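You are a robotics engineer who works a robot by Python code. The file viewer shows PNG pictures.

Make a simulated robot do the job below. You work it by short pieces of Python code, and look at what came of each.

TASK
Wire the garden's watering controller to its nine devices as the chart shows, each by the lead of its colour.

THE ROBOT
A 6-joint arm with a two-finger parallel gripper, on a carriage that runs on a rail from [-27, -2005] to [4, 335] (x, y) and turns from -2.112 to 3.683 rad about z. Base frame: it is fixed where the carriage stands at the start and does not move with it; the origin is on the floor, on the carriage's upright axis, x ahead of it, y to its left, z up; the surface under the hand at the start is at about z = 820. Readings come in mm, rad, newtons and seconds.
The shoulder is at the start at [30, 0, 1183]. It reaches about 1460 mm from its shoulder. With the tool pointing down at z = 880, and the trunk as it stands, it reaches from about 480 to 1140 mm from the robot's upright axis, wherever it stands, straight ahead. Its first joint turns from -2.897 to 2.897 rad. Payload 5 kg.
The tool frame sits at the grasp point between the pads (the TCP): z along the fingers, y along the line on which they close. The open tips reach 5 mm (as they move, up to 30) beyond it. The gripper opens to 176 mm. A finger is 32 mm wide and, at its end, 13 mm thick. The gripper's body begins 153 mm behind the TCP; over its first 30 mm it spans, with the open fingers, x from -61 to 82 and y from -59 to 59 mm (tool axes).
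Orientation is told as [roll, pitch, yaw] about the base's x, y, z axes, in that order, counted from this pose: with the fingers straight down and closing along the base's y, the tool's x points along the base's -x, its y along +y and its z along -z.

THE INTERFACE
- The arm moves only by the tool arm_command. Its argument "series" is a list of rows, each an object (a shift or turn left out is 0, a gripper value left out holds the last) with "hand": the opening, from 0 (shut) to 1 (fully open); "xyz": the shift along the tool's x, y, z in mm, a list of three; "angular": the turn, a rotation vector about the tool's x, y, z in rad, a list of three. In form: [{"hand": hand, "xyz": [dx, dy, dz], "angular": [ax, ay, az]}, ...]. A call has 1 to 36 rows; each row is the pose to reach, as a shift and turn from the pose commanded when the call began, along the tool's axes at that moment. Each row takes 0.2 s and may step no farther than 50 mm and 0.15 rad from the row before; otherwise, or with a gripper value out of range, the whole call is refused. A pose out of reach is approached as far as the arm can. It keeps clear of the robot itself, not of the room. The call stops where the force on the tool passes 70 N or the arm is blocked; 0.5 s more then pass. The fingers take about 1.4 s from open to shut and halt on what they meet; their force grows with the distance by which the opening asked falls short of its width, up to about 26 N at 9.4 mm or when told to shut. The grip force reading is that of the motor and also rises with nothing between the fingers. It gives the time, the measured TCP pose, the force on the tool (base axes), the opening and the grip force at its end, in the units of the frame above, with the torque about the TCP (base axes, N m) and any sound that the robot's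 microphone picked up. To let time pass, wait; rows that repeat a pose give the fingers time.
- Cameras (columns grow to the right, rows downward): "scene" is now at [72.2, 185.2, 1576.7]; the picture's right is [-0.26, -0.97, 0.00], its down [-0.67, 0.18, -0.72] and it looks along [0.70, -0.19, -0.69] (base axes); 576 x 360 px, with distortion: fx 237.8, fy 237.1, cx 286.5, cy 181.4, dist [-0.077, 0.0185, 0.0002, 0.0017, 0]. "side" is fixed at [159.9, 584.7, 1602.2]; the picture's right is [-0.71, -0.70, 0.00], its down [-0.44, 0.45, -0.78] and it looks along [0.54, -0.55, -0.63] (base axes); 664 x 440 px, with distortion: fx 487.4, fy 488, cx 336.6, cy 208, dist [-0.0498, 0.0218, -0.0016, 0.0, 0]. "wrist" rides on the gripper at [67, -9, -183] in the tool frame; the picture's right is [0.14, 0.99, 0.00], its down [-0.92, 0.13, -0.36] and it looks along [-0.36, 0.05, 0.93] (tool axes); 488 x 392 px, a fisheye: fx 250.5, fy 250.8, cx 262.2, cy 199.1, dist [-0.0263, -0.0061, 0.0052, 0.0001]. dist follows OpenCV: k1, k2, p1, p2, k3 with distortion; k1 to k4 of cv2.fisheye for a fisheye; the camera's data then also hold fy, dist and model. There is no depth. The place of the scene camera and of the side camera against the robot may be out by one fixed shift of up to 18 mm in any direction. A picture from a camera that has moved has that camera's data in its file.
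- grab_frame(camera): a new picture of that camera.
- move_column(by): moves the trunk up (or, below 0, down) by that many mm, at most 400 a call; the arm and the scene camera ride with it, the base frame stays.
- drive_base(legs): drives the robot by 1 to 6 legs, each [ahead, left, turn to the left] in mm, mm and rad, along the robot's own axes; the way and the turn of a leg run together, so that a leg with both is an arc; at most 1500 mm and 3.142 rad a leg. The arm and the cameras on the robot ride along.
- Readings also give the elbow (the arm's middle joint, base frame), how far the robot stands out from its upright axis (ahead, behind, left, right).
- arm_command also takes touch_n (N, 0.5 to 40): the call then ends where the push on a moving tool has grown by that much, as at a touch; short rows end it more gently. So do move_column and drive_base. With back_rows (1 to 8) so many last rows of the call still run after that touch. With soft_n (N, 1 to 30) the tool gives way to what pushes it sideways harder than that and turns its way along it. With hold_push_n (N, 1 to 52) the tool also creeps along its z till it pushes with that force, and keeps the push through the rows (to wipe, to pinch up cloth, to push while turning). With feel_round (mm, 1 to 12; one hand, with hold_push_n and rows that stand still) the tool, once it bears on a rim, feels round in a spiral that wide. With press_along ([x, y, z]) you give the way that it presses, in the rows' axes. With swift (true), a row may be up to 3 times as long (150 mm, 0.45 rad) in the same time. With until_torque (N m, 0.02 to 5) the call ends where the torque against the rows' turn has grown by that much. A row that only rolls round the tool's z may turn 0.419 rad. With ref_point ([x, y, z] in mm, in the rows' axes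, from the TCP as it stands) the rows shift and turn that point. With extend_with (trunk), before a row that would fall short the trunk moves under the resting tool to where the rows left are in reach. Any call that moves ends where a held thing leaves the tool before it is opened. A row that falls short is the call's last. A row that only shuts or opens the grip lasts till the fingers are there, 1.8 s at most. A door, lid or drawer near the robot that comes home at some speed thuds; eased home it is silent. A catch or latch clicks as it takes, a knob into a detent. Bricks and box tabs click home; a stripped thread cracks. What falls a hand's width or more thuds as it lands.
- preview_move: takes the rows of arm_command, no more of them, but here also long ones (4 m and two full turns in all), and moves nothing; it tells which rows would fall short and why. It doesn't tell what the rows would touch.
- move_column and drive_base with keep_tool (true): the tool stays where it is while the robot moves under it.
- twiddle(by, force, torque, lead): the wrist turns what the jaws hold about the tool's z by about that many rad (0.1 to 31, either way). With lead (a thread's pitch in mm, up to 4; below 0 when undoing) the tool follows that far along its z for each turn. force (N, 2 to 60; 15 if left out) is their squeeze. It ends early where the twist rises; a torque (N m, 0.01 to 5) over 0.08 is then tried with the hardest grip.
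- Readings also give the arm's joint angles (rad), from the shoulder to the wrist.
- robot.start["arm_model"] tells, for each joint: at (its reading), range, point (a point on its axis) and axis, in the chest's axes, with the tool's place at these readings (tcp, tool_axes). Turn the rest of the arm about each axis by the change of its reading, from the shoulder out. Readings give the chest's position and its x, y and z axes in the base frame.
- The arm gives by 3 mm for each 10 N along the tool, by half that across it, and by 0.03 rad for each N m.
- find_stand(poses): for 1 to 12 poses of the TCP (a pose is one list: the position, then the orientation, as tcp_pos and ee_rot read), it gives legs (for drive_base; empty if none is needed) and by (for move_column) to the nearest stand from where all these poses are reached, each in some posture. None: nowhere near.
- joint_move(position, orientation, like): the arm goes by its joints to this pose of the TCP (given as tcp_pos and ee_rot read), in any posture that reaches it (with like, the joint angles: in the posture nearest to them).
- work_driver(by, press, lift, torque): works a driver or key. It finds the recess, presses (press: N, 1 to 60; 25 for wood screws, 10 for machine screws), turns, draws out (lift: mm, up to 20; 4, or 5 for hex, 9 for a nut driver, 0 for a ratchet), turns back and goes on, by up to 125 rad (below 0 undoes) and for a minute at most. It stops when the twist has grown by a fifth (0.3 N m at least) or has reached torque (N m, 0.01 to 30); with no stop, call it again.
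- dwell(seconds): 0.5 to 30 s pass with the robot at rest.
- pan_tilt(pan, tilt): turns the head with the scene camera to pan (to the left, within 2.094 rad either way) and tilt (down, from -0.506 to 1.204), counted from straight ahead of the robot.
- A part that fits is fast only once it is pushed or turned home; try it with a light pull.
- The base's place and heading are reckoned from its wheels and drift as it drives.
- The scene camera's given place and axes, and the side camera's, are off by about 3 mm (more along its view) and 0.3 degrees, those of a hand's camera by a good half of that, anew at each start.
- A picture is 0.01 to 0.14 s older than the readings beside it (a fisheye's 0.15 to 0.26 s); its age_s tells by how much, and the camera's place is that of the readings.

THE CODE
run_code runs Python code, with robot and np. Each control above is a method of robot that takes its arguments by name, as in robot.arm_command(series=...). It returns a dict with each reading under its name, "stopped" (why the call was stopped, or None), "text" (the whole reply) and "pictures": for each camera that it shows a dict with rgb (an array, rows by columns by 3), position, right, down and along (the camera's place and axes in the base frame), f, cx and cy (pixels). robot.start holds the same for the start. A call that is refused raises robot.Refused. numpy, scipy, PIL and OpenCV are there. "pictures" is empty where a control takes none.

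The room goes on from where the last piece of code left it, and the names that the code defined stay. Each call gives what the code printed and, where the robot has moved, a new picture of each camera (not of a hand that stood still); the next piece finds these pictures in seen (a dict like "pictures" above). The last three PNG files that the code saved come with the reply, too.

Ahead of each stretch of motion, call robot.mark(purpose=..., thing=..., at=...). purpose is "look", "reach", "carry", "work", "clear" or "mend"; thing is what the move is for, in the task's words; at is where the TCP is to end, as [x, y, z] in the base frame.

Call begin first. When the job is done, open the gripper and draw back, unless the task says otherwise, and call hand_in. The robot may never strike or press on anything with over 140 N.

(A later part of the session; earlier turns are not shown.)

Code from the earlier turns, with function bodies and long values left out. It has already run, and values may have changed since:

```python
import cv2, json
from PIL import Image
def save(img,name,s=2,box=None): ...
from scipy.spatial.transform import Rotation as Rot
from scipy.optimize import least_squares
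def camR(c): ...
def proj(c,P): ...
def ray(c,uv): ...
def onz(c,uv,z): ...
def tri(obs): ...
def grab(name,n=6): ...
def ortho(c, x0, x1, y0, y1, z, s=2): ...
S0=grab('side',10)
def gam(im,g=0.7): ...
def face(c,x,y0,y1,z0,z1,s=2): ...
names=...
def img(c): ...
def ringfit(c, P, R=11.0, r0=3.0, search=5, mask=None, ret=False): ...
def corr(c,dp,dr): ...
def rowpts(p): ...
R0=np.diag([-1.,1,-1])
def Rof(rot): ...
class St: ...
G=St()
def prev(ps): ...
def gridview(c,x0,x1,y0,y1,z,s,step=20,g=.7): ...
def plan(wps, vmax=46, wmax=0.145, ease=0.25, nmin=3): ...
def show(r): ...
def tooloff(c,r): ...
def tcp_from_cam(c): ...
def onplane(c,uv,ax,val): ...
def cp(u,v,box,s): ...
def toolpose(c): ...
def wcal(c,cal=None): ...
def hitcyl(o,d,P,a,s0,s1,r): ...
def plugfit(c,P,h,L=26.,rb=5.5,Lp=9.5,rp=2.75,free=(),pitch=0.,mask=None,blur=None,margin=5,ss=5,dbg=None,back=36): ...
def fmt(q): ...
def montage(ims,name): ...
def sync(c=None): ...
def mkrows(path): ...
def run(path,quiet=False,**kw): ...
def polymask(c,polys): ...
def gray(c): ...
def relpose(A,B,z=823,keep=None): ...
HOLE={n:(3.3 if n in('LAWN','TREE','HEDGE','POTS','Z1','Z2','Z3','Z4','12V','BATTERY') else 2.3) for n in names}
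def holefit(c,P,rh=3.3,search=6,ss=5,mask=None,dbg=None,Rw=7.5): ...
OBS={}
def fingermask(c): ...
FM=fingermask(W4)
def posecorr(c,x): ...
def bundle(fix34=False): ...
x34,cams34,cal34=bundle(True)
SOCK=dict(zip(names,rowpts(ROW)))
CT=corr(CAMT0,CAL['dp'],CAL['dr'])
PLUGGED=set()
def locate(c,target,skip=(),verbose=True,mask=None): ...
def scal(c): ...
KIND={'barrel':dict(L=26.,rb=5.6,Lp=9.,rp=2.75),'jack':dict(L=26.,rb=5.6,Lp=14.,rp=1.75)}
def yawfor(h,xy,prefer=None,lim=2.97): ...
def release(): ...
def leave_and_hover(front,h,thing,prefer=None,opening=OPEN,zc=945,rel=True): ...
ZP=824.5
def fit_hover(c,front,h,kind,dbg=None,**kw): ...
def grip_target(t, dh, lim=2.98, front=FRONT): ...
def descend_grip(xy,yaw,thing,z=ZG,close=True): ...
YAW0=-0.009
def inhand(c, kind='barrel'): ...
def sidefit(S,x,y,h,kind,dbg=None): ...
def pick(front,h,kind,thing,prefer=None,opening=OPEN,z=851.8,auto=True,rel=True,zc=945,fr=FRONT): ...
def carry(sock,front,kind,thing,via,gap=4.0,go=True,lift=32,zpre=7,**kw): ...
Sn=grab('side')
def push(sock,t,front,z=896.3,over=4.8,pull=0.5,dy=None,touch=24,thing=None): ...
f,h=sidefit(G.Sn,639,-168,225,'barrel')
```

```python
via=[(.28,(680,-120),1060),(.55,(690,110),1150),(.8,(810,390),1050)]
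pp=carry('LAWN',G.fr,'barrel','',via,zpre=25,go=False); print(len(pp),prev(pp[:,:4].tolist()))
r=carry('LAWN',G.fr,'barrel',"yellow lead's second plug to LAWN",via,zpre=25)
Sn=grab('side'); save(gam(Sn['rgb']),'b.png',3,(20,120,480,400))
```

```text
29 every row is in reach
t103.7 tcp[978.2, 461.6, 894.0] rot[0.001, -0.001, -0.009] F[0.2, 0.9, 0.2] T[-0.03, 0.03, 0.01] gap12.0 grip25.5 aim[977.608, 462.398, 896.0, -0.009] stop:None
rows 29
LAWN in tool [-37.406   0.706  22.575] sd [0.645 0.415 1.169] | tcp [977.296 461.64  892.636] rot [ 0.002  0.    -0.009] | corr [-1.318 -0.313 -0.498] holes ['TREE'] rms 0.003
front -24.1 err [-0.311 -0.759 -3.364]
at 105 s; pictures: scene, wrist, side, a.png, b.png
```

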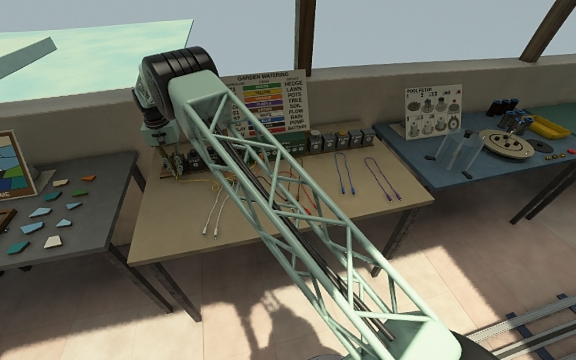

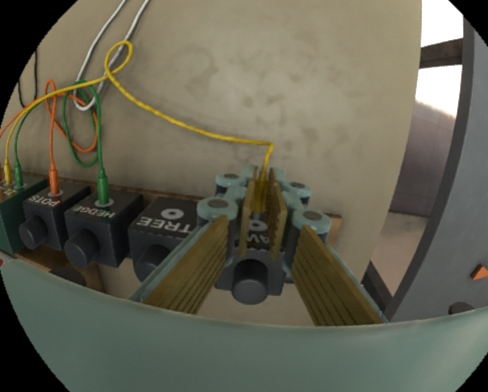

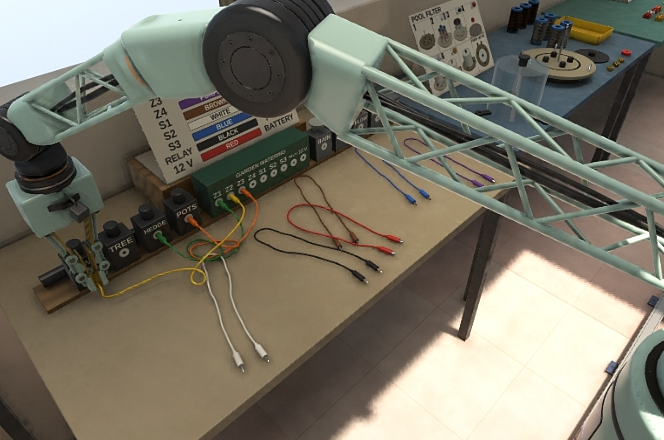

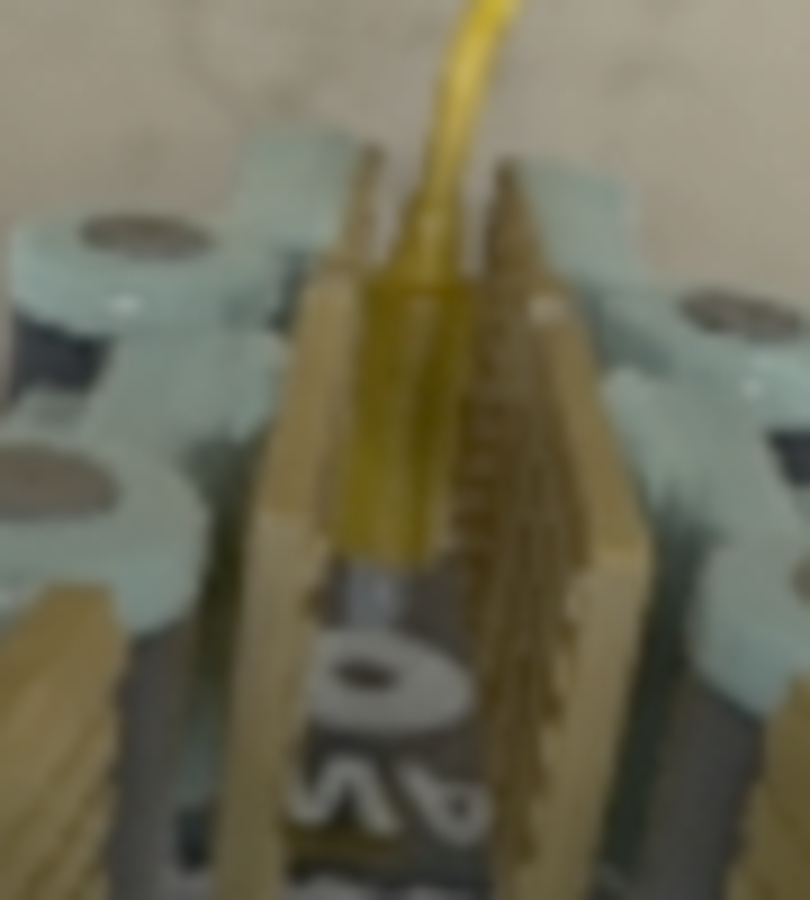

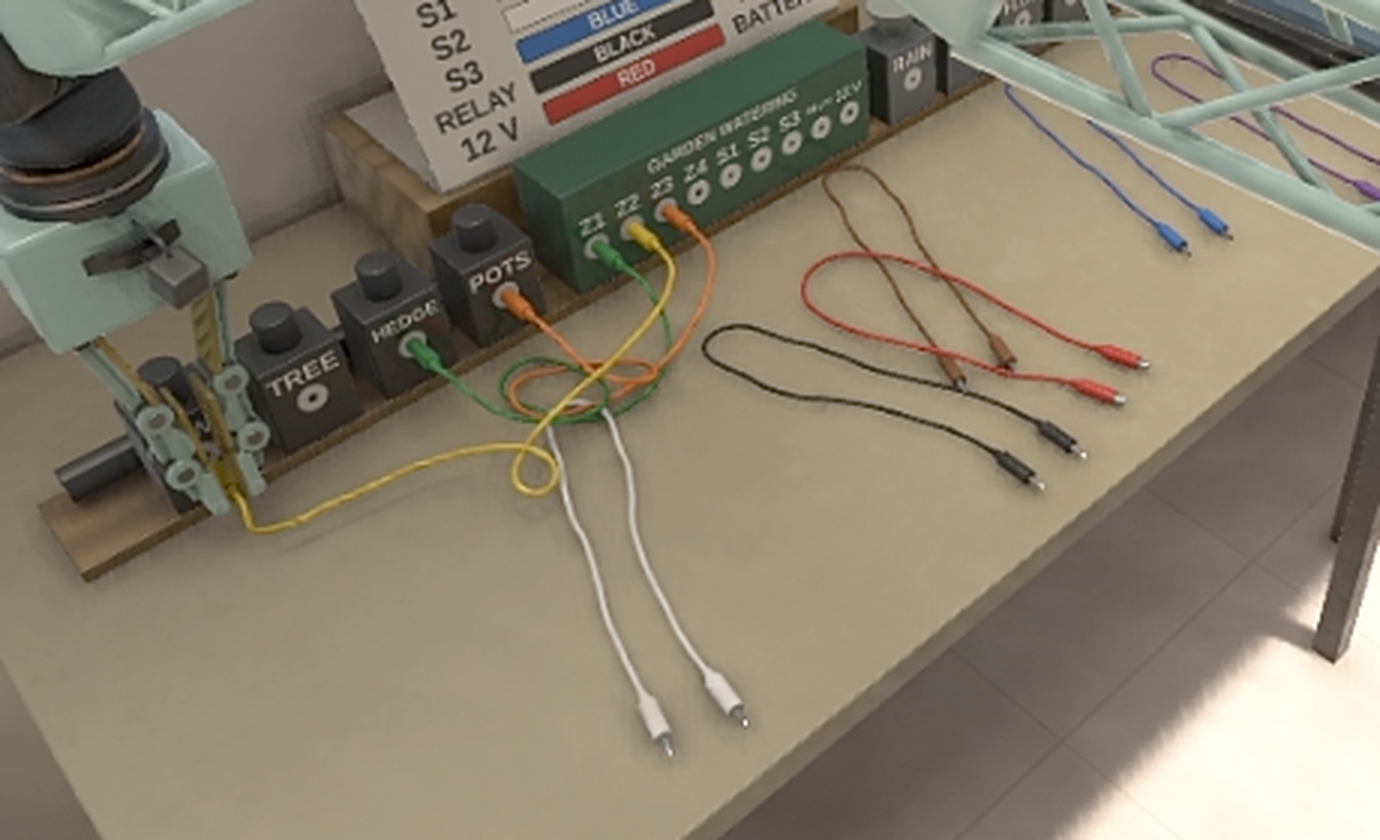

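```python
def plugmask(cc,n_,extra=2.0,length=45):
    n=np.array([np.cos(YAW0),np.sin(YAW0),0]); U,V=np.meshgrid(np.arange(488),np.arange(392))
    d=ray(cc,np.c_[U.ravel(),V.ravel()]); return ~np.isfinite(hitcyl(cc['position'],d,SOCK[n_],n,-length,1.0,5.8+extra)[0]).reshape(U.shape)
def ringfit2(cc,P,mask,ss=4,search=4.5):
    # outline of the raised ring (R=11, 1 mm proud); returns the pixel of the hole's centre
    P=np.array(P,float); I=img(cc).min(2); H,Wd=I.shape
    ext=proj(cc,[P+[0,a,b] for a in(-15-search,15+search) for b in(-15-search,15+search)])
    u0,v0=np.maximum(np.floor(ext.min(0)).astype(int),0); u1,v1=np.minimum(np.ceil(ext.max(0)).astype(int),[Wd-1,H-1])
    if u1-u0<8 or v1-v0<8: return None
    g=I[v0:v1+1,u0:u1+1]; nh,nw=g.shape; o=(np.arange(ss)+.5)/ss-.5
    UU,VV=np.meshgrid((np.arange(u0,u1+1)[:,None]+o).ravel(),(np.arange(v0,v1+1)[:,None]+o).ravel()); d=ray(cc,np.c_[UU.ravel(),VV.ravel()])
    YZ=[]
    for dx in(0,RINGT):
        t=(P[0]+dx-cc['position'][0])/d[:,0]; Q=(cc['position']+d*t[:,None]).reshape(UU.shape+(3,)); YZ.append((Q[...,1]-P[1],Q[...,2]-P[2]))
    Yc,Zc=[a.reshape(nh,ss,nw,ss).mean((1,3)) for a in YZ[0]]; ok=mask[v0:v1+1,u0:u1+1]
    def model(a,b):
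        m=np.maximum(*[np.clip((RINGR-np.hypot(Y-a,Z-b))/.4+.5,0,1) for Y,Z in YZ]).astype(np.float32)
        return cv2.GaussianBlur(m,(0,0),.62*ss).reshape(nh,ss,nw,ss).mean((1,3))
    def win(a,b): rr=np.hypot(Yc-a,Zc-b-.8); return (rr>6)&(rr<15)&ok
    def res(x,w):
        A=np.c_[model(*x)[w],np.ones(w.sum())]; k=np.linalg.lstsq(A,g[w],rcond=None)[0]; res.k=k
        return A@k-g[w] if k[0]>0 else g[w]-g[w].mean()
    c=[(res((a,b),w).std()/g[w].std(),a,b) for a in np.arange(-search,search+.1,1.5) for b in np.arange(-search,search+.1,1.5) for w in [win(a,b)] if w.sum()>25]
    if not c: return None
    p=np.array(min(c)[1:])
    for it in range(2):
        w=win(*p)
        if w.sum()<25: return None
        s=least_squares(res,p,args=(w,),jac=lambda x,w:np.stack([(res(x+.1*e,w)-res(x-.1*e,w))/.2 for e in np.eye(2)],1),loss='soft_l1',f_scale=4,max_nfev=15); p=s.x
    return proj(cc,P+[0,*p])[0],p,s.fun.std()/g[w].std(),int(w.sum())
# check ring against hole on the free sockets of an earlier picture
cc=cams34['W4']
for RINGT,RINGR in ((0.6,11.),(1.0,11.),(1.4,11.)):
    print(RINGT,[np.round(ringfit2(cc,SOCK[n],FM,search=1.5)[0]-OBS['W4',n][0],2).tolist() for n in('TREE','HEDGE','Z4','S1','S2','S3')])
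```

```text
0.6 [[0.03, 0.08], [0.04, 0.0], [-0.17, -0.0], [-0.12, -0.03], [-0.02, 0.0], [0.11, -0.08]]
1.0 [[0.1, -0.07], [0.11, -0.19], [-0.2, -0.21], [-0.16, -0.23], [-0.05, -0.17], [0.07, -0.24]]
1.4 [[0.18, -0.2], [0.18, -0.31], [-0.22, -0.46], [-0.19, -0.45], [-0.1, -0.3], [0.06, -0.46]]
at 105 s; pictures: none, as the robot has not moved
```

```python
RINGT,RINGR=0.6,11.
def locate(c,target,skip=(),verbose=True,mask=None):
    mask=FM if mask is None else mask; x=np.zeros(6); used={}
    for it in range(2):
        cc=wcal(posecorr(c,x)); used={}
        for n in names:
            if n in skip: continue
            uv=proj(cc,SOCK[n])[0]
            if not(8<uv[0]<480 and 8<uv[1]<384) or not mask[int(uv[1]),int(uv[0])] or abs(SOCK[n][1]-cc['position'][1])>380: continue
            if n in PLUGGED:
                if abs(SOCK[n][1]-cc['position'][1])>260: continue
                o=ringfit2(cc,SOCK[n],mask&plugmask(cc,n,3.0 if it==0 else 1.8),search=6 if it==0 else 1.5,ss=3 if it==0 else 4)
                if o and o[2]<.42: used[n]=(o[0],.2)
            else:
                o=holefit(cc,SOCK[n],HOLE[n],search=7.5 if it==0 else 3,mask=mask,ss=3 if it==0 else 5)
                if o and o[2]<.33 and o[3]<-.35: used[n]=(o[0],.1)
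        if not used: print('no holes'); break
        P=np.array([SOCK[n] for n in used]); UV=np.array([u[0] for u in used.values()]); SG=np.array([u[1] for u in used.values()])[:,None]
        def f(x): return np.r_[((proj(wcal(posecorr(c,x)),P)-UV)/SG).ravel(),x[:3]/1.3,x[3:]/.003]
        s=least_squares(f,x,x_scale=[1,1,1,.003,.003,.003],loss='soft_l1',f_scale=1.5); x=s.x
    p,R=toolpose(posecorr(c,x)); t=R.T@(SOCK[target]-p)
    J=np.stack([(lambda pr:pr[1].T@(SOCK[target]-pr[0])-t)(toolpose(posecorr(c,x+e)))/e.sum() for e in np.diag([.1,.1,.1,1e-4,1e-4,1e-4])],1)
    sd=np.sqrt(np.diag(J@np.linalg.inv(s.jac.T@s.jac)@J.T)) if used else np.full(3,9.)
    e=Rot.from_matrix(R@R0).as_euler('xyz')
    if verbose: print(target,'in tool',t,'sd',sd,'| tcp',p,'rot',e,'| used',[n+('*' if n in PLUGGED else '') for n in used],'rms',round(float((s.fun[:-6].reshape(-1,2)*SG).std()),3) if used else None)
    return t,p,e
t,p,e=locate(G.Wp,'LAWN'); print(p-G.p); t1,_,_=locate(G.Wp,'LAWN',skip=('LAWN',))
```

```text
LAWN in tool [-38.452   0.093  24.155] sd [0.209 0.08  0.385] | tcp [976.25  462.227 894.208] rot [ 0.001 -0.    -0.007] | used ['LAWN', 'TREE', 'HEDGE*', 'POTS*'] rms 0.045
[-1.357 -0.171 -1.792]
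LAWN in tool [-38.201   0.251  23.731] sd [0.428 0.256 0.79 ] | tcp [976.502 462.117 893.787] rot [-0.    -0.    -0.008] | used ['TREE', 'HEDGE*', 'POTS*'] rms 0.061
at 105 s; pictures: none, as the robot has not moved
```

```python
r,Wq,t2=push('LAWN',t,G.fr,z=896.2,pull=0.3)
save(gam(Wq['rgb']),'a.png',3)
```

```text
t107.8 tcp[992.5, 462.4, 893.4] rot[0.0, -0.006, -0.012] F[3.2, -4.3, 1.8] T[-0.07, -0.13, -0.09] gap11.6 grip25.6 aim[990.008, 462.38, 896.2, -0.009] stop:None
   ['mean force: [3.33, -3.75, 1.34]', 'heard: snap']
LAWN in tool [-23.919  -0.221  25.412] sd [0.386 0.269 0.76 ] | tcp [990.668 462.575 895.355] rot [-0.001 -0.005 -0.011] | used ['TREE', 'HEDGE*'] rms 0.034
front edge -24.1 hole plane -23.9
SEATED LAWN
at 108 s; pictures: scene, wrist, side, a.png
```

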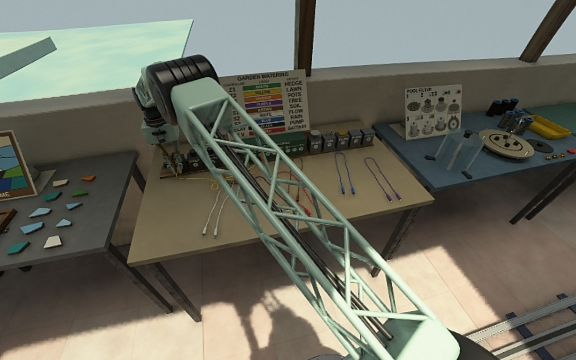

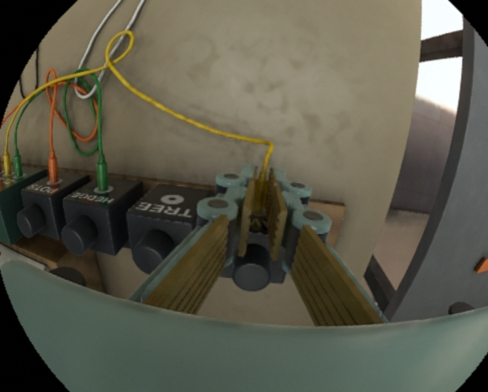

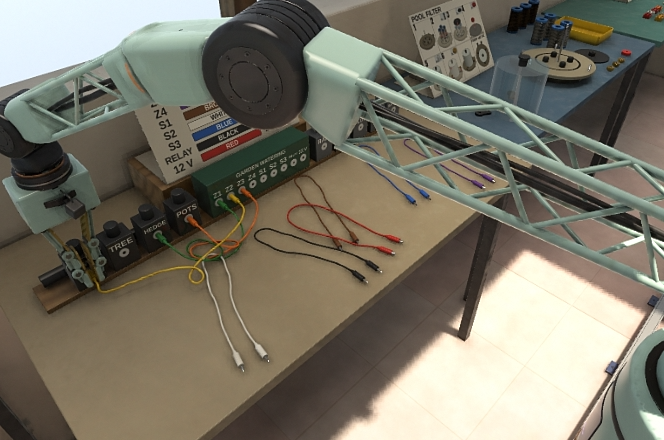

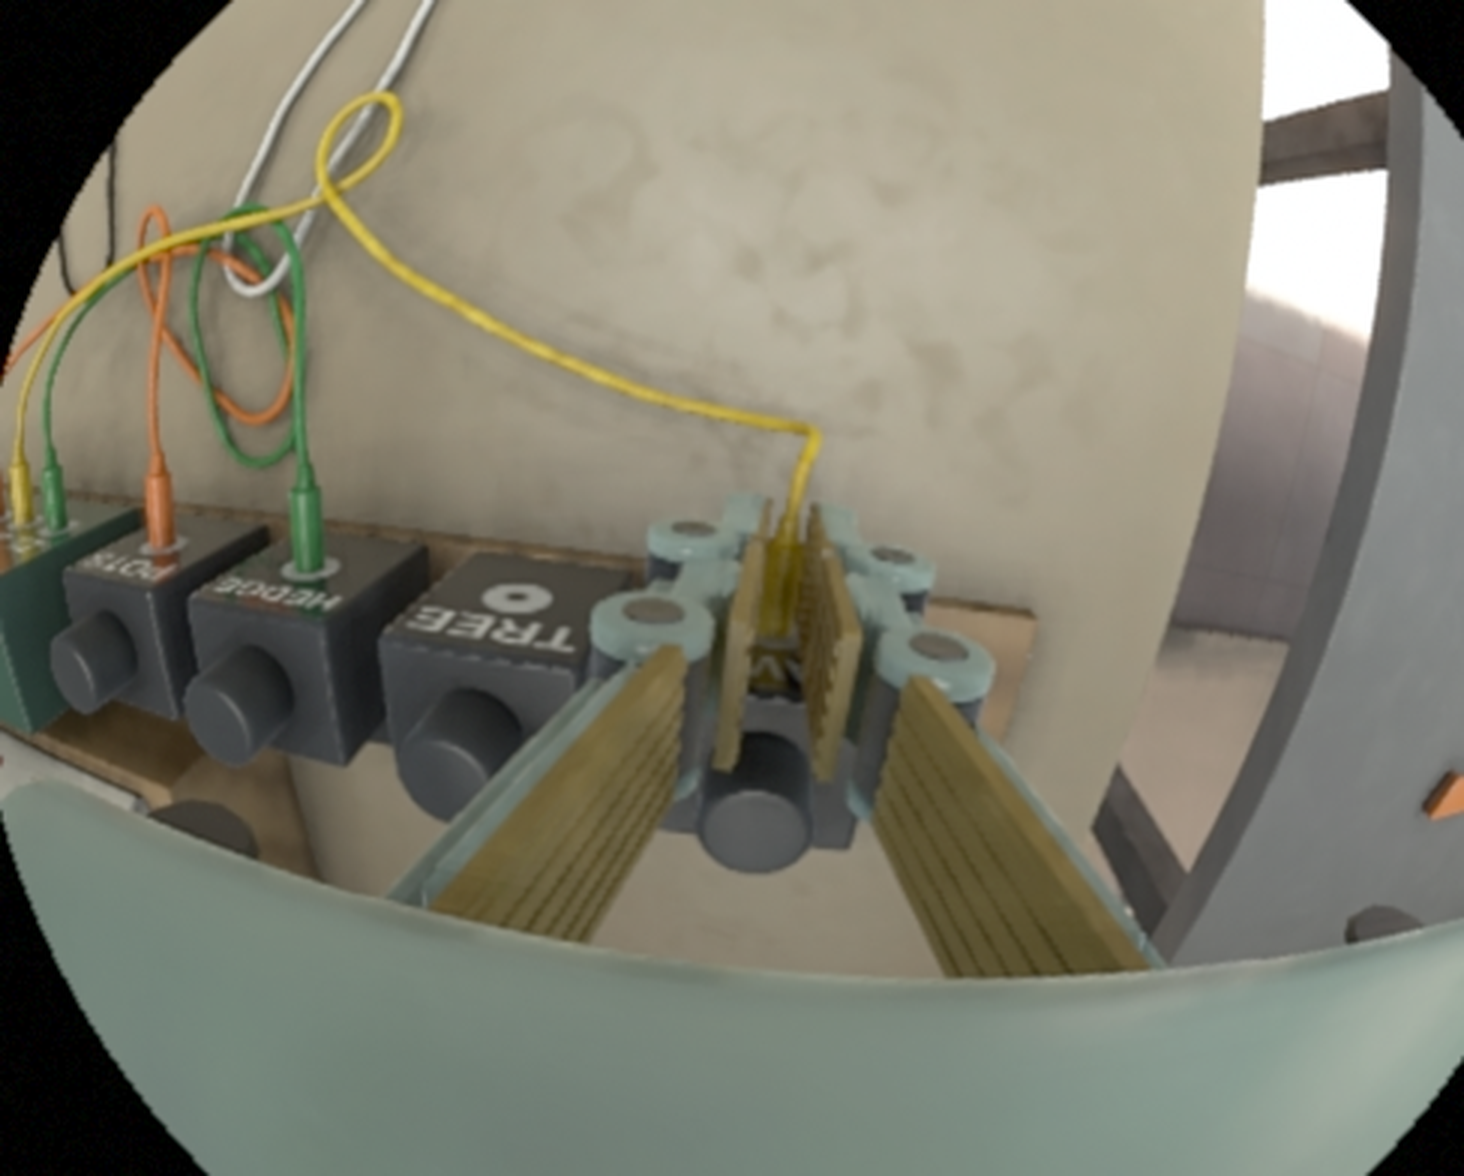

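```python
f,h=sidefit(S0,707,-237,165,'jack')
r=pick((f[0],f[1]-1),h,'jack',"blue lead's first plug",prefer=-1,zc=975,auto=False)
D=[]; q=plugfit(wcal(G.Wh),[G.q['x'],G.q['y'],ZP],G.q['h'],**KIND['jack'],free=('L','rb','Lp','rp'),ss=4,margin=3,dbg=D); print(fmt(q)); montage(D,'b.png')
```

```text
side fit 707.3 -235.8 163.9 rel 0.27
t115.4 tcp[728.5, -242.8, 881.4] rot[-0.005, 0.003, 2.978] F[-0.7, 0.6, -0.2] T[-0.05, -0.02, -0.02] gap27.6 grip0.0 aim[729.361, -243.138, 884.0, -3.305] stop:None
rows 26 yaw -3.305 plug heading 2.861 q7 2.957
front 707.3 -237.1 h 2.866 rel 0.26 in tool [-21.715  -1.057  56.808] dh -0.113 tcp(cam) [ 728.258 -241.985  881.385]
shift [ 1.055 -0.904] turn -0.01 left over -0.103
NOT GRIPPED
{'x': 707.092, 'y': -237.014, 'h': 2.865, 'z': 824.5, 'L': 26.795, 'rb': 6.035, 'Lp': 11.655, 'rp': 2.934, 'pitch': 0.0, 'blur': 0.65, 'rms': 7.467, 'rel': 0.255}
at 115 s; pictures: scene, wrist, side, a.png, b.png
```

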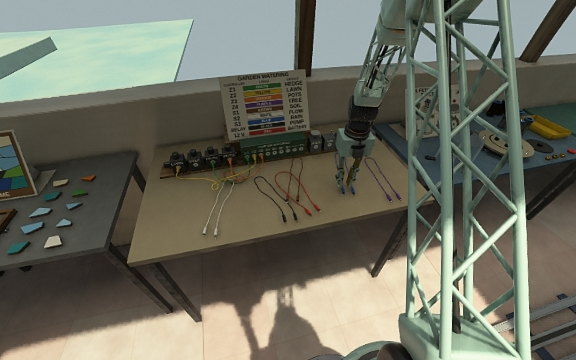

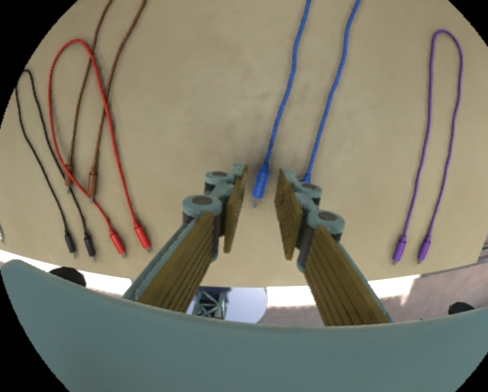

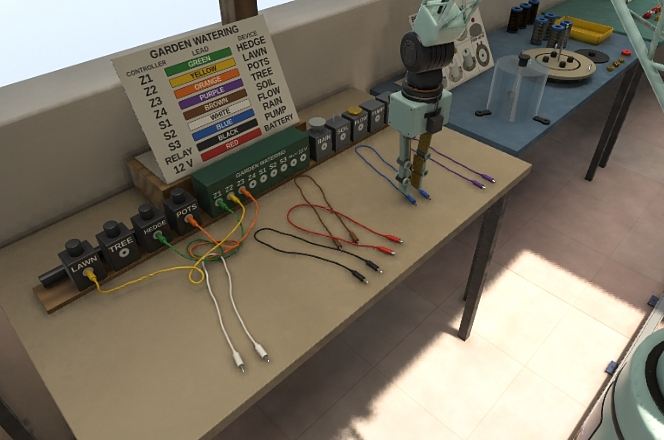

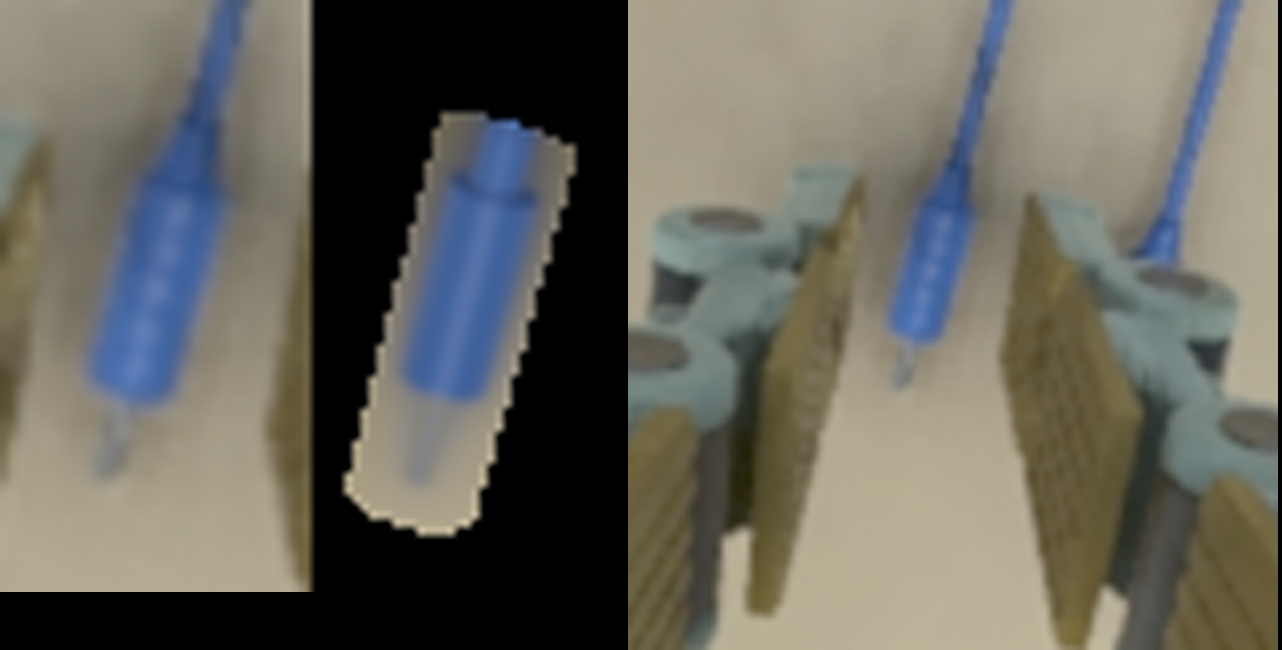

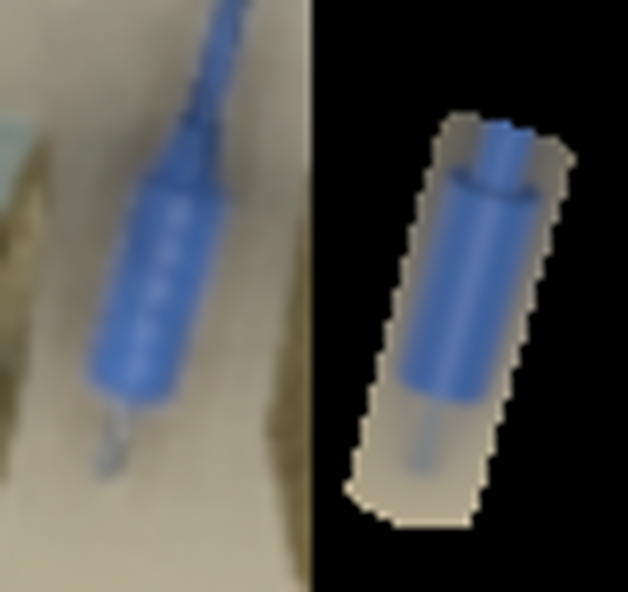

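```python
xy,yaw=G.tgt
r=descend_grip(xy,yaw,"blue lead's first plug",z=851.6); G.Wg=grab('wrist'); G.fr=inhand(G.Wg); print('front edge in hand',round(G.fr,1),'z cam',toolpose(G.Wg)[0][2])
save(gam(G.Wg['rgb']),'a.png',12,(235,155,285,235))
```

```text
t117.3 tcp[728.5, -244.2, 850.8] rot[-0.003, 0.0, 2.971] F[0.2, -0.5, 1.5] T[0.04, -0.01, 0.0] gap11.9 grip25.7 aim[730.416, -244.042, 851.6, -3.315] stop:None
front edge in hand -23.5 z cam 850.0419675388622
at 117 s; pictures: scene, wrist, side, a.png
```

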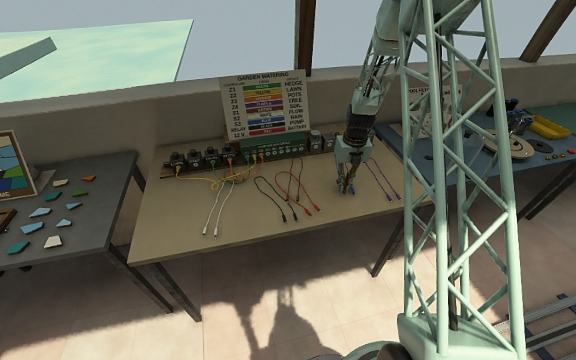

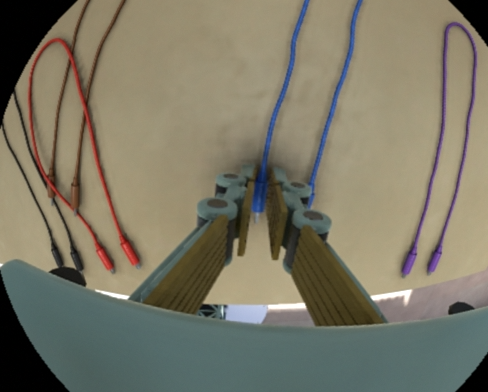

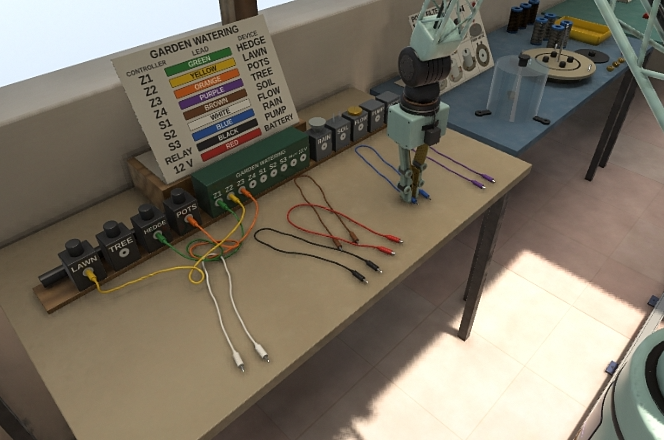

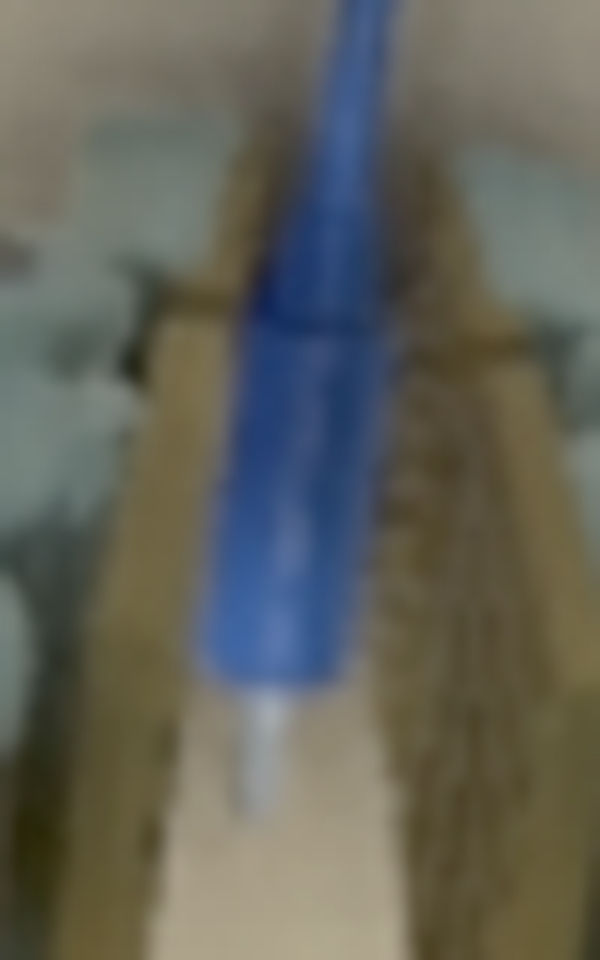

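```python
print('pin tip',onplane(CT,[cp(252,828,(235,155),12),cp(266,720,(235,155),12)],2,25.4))
r=carry('RAIN',G.fr,'jack',"blue lead's first plug to RAIN",[(.42,(785,-262),930),(.78,(865,-235),925)],zpre=12)
Sn=grab('side'); save(gam(Sn['rgb']),'b.png',5,(250,90,500,270))
```

```text
pin tip [[-37.868   0.289  25.4  ]
 [-28.604   0.174  25.4  ]]
t123.4 tcp[963.4, -212.0, 894.5] rot[0.003, -0.001, -0.012] F[0.3, -1.1, 0.5] T[-0.02, 0.05, -0.01] gap11.9 grip25.4 aim[965.513, -212.518, 896.0, -0.009] stop:None
rows 29
RAIN in tool [-43.456  -0.232  25.121] sd [0.047 0.069 0.067] | tcp [ 963.558 -212.285  895.181] rot [ 0.003 -0.    -0.01 ] | used ['Z4', 'S1', 'S2', 'S3', 'RELAY', '12V', 'SOIL', 'FLOW', 'PUMP', 'BATTERY'] rms 0.036
front -23.8 err [-1.954  0.233 -0.819]
at 123 s; pictures: scene, wrist, side, a.png, b.png
```

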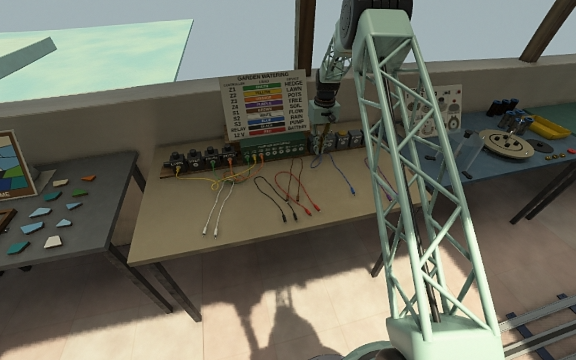

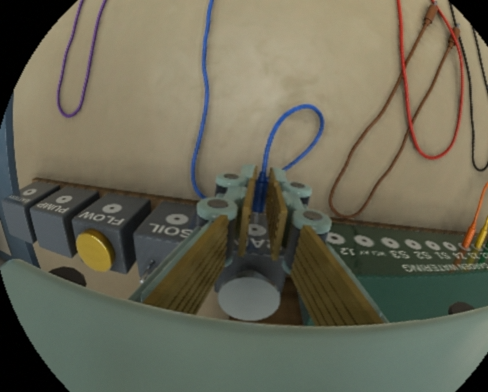

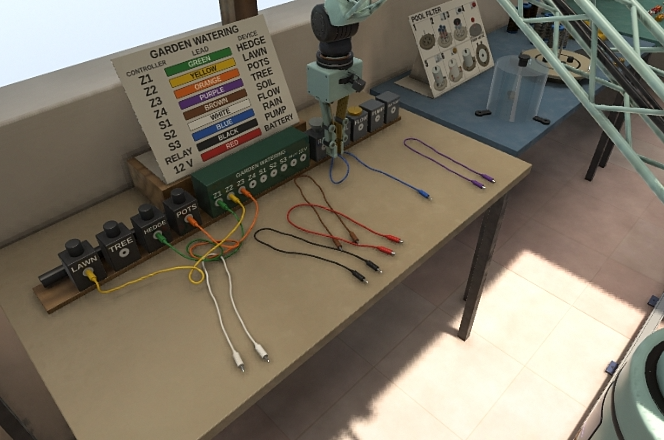

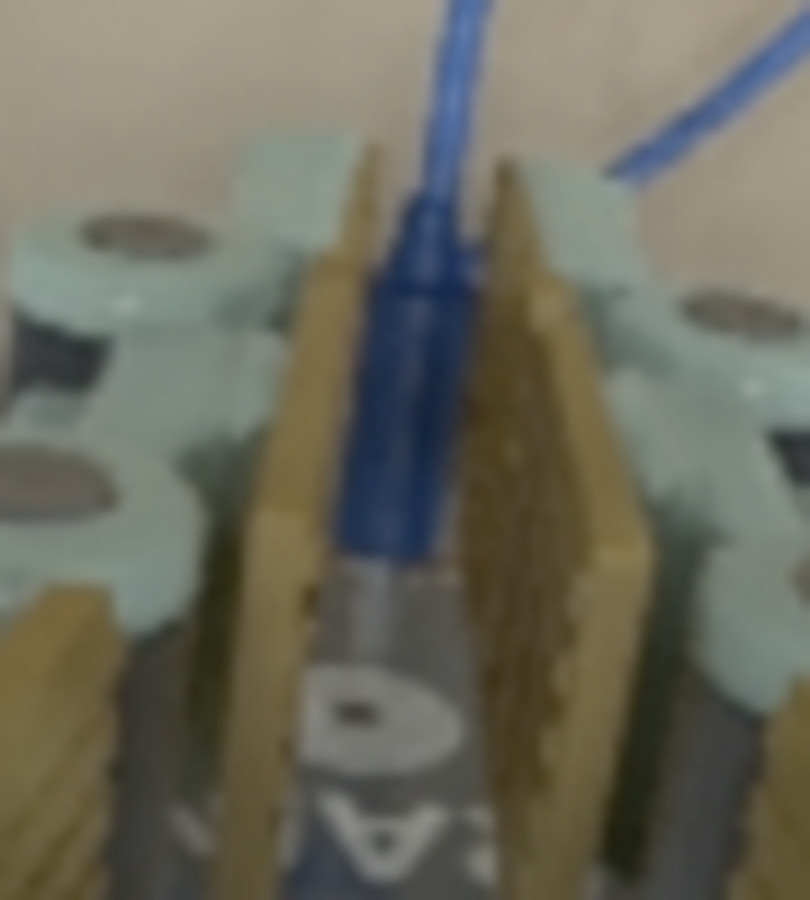

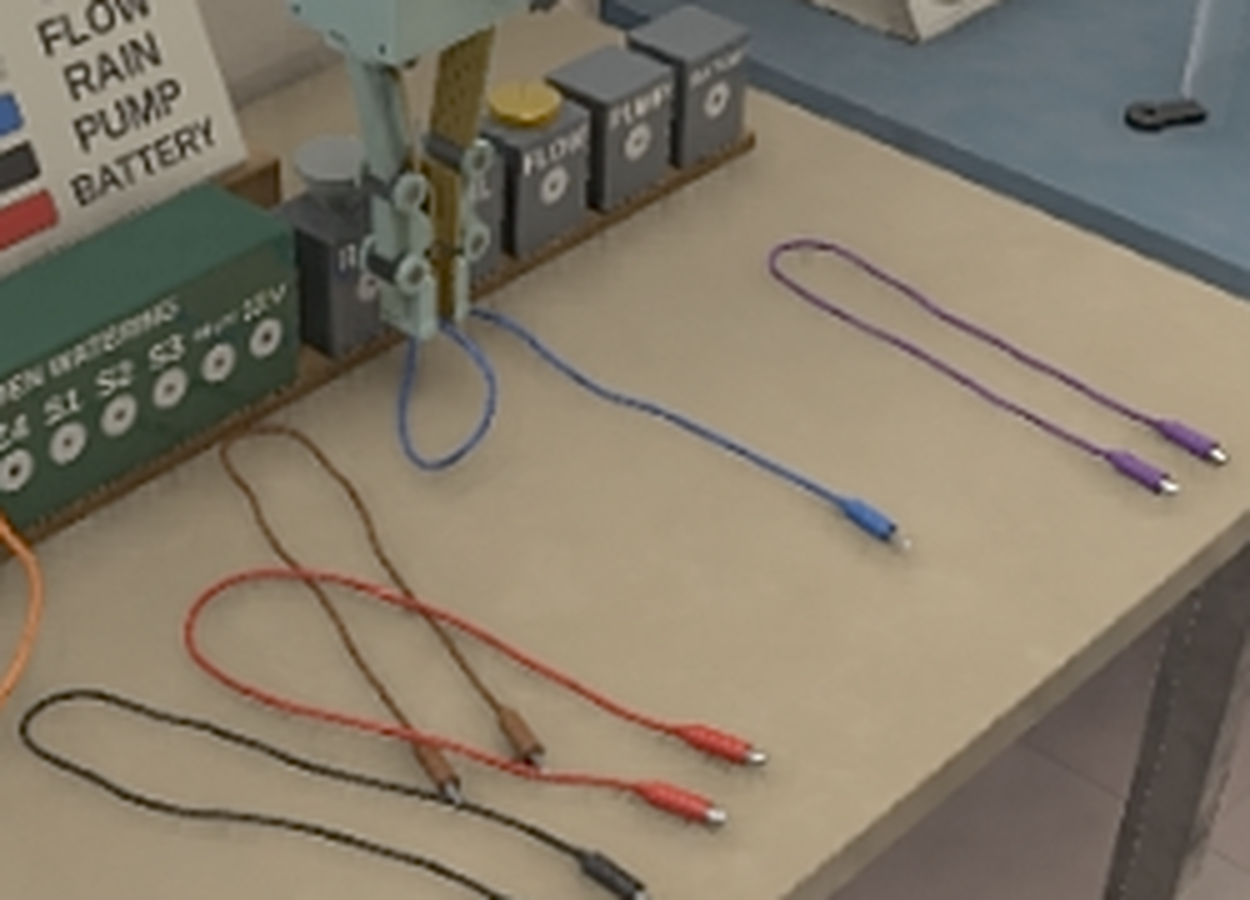

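```python
r,Wq,t2=push('RAIN',G.t,-23.65,z=896.4,pull=0.3,dy=G.t[1]-0.15)
save(gam(Wq['rgb']),'a.png',9,(215,150,305,250))
Image.fromarray(gridview(scal(G.Sn),580,1020,-520,0,823.5,2.2,40)).save('b.png')
```

```text
t126.4 tcp[984.2, -213.1, 896.3] rot[0.005, -0.002, -0.012] F[-1.0, 0.1, 2.9] T[0.0, -0.01, 0.03] gap11.9 grip25.3 aim[982.758, -213.056, 896.4, -0.009] stop:None
   ['mean force: [-1.43, -0.29, 2.08]', 'heard: snap']
RAIN in tool [-23.877  -0.034  26.349] sd [0.044 0.068 0.069] | tcp [ 983.048 -212.638  896.33 ] rot [ 0.002 -0.003 -0.011] | used ['Z4', 'S1', 'S2', 'S3', 'RELAY', '12V', 'SOIL', 'FLOW', 'PUMP', 'BATTERY'] rms 0.05
front edge -23.6 hole plane -23.9
SEATED RAIN
at 126 s; pictures: scene, wrist, side, a.png, b.png
```

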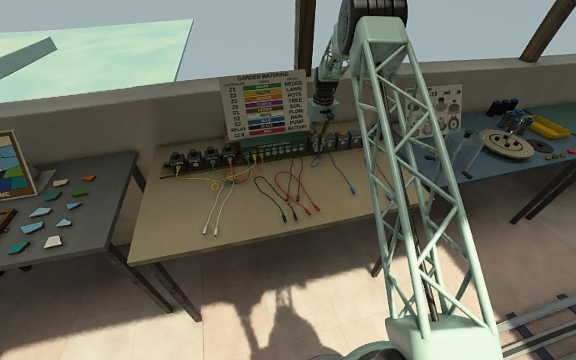

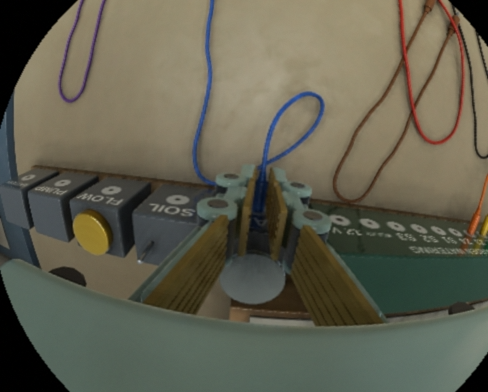

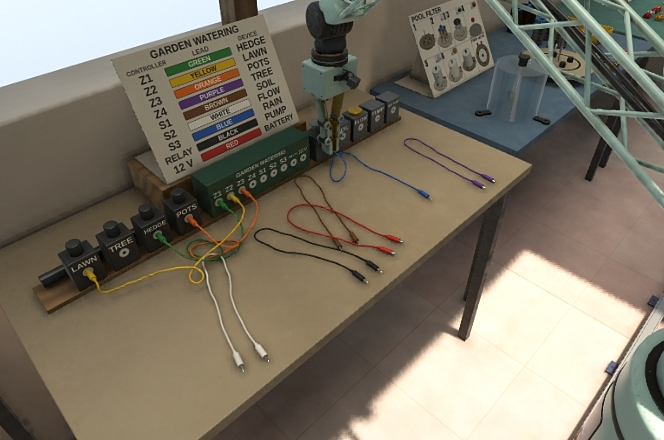

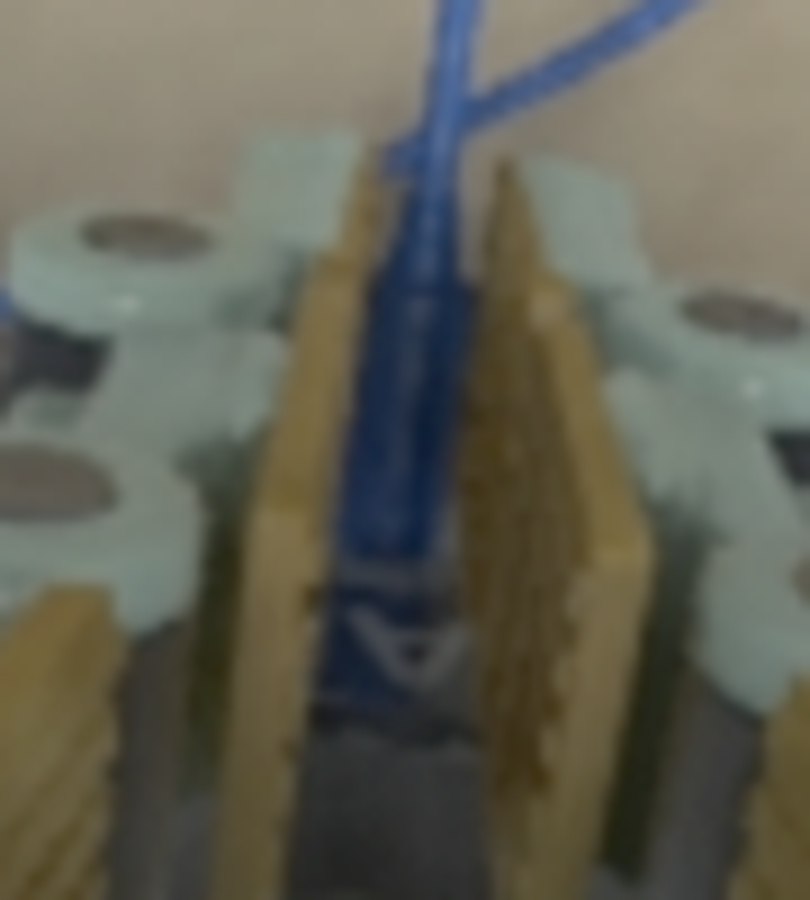

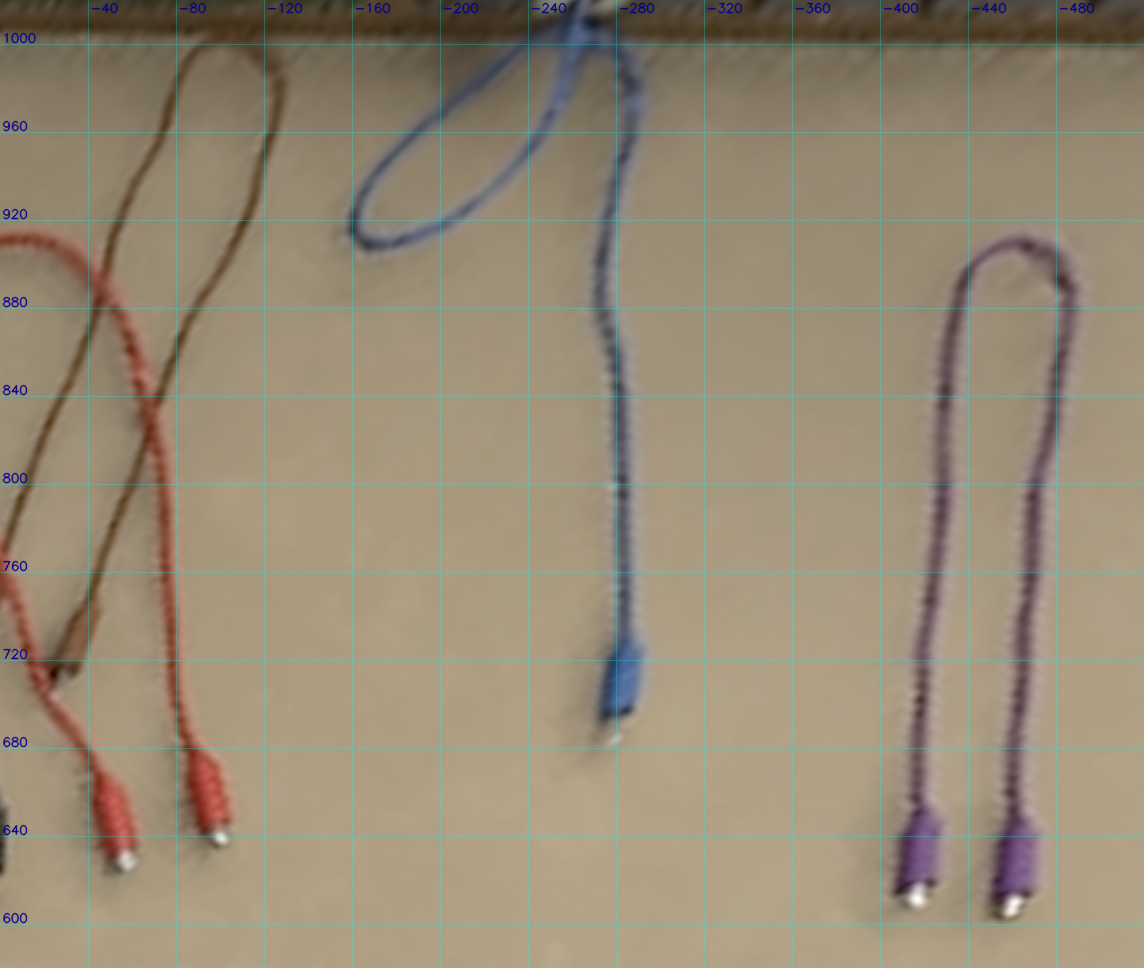

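```python
def meanF(r): return np.array(r['mean force']) if 'mean force' in r else np.array(r['force'])
def ensure_pull(sock,front):
    F=meanF(G.last)[0]
    if F>=1.5: return True
    d=(3.0-F)*.34; p=G.p+[-d,0,0]
    robot.mark(purpose='work',thing=f'light pull on the plug in {sock}',at=p.tolist())
    r=run([[*p,YAW0,0]]*3); t2,_,_=locate(grab('wrist'),sock,skip=(sock,),verbose=False); print('hole plane',round(t2[0],1))
    return meanF(r)[0]>1 and abs(t2[0]-front)<1.3
ok=ensure_pull('RAIN',-23.65); print(ok)
if ok:
    f,h=sidefit(G.Sn,695,-279,174,'jack')
    r=pick((f[0],f[1]-1),h,'jack',"blue lead's second plug",prefer=-1,zc=965,z=851.2,fr=23.5)
```

```text
t127.1 tcp[984.1, -213.1, 896.1] rot[0.002, -0.007, -0.014] F[2.8, -0.9, 1.9] T[0.0, -0.14, 0.0] gap11.9 grip25.1 aim[981.252, -213.056, 896.4, -0.009] stop:None
   ['mean force: [3.11, -0.51, 1.79]']
hole plane -23.9
True
side fit 695.1 -279.0 172.5 rel 0.27
t133.9 tcp[717.1, -283.5, 882.1] rot[0.002, 0.001, 3.011] F[-0.4, 0.4, 0.0] T[0.0, 0.02, 0.01] gap26.5 grip0.0 aim[717.856, -282.989, 884.0, -3.273] stop:None
rows 25 yaw -3.273 plug heading 3.01 q7 2.885
front 695.7 -280.7 h 2.993 rel 0.21 in tool [-22.334  -0.146  56.973] dh -0.02 tcp(cam) [ 717.735 -283.508  881.511]
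shift [ 1.109 -0.472] turn -0.02 left over 0.0
t135.7 tcp[719.6, -283.0, 850.2] rot[0.003, 0.001, 2.994] F[-0.4, 0.9, 0.7] T[0.01, -0.02, 0.02] gap11.5 grip25.9 aim[718.965, -283.461, 851.2, -3.293] stop:None
front edge in hand -23.8 z cam 849.5541934161829
at 136 s; pictures: scene, wrist, side, a.png
```

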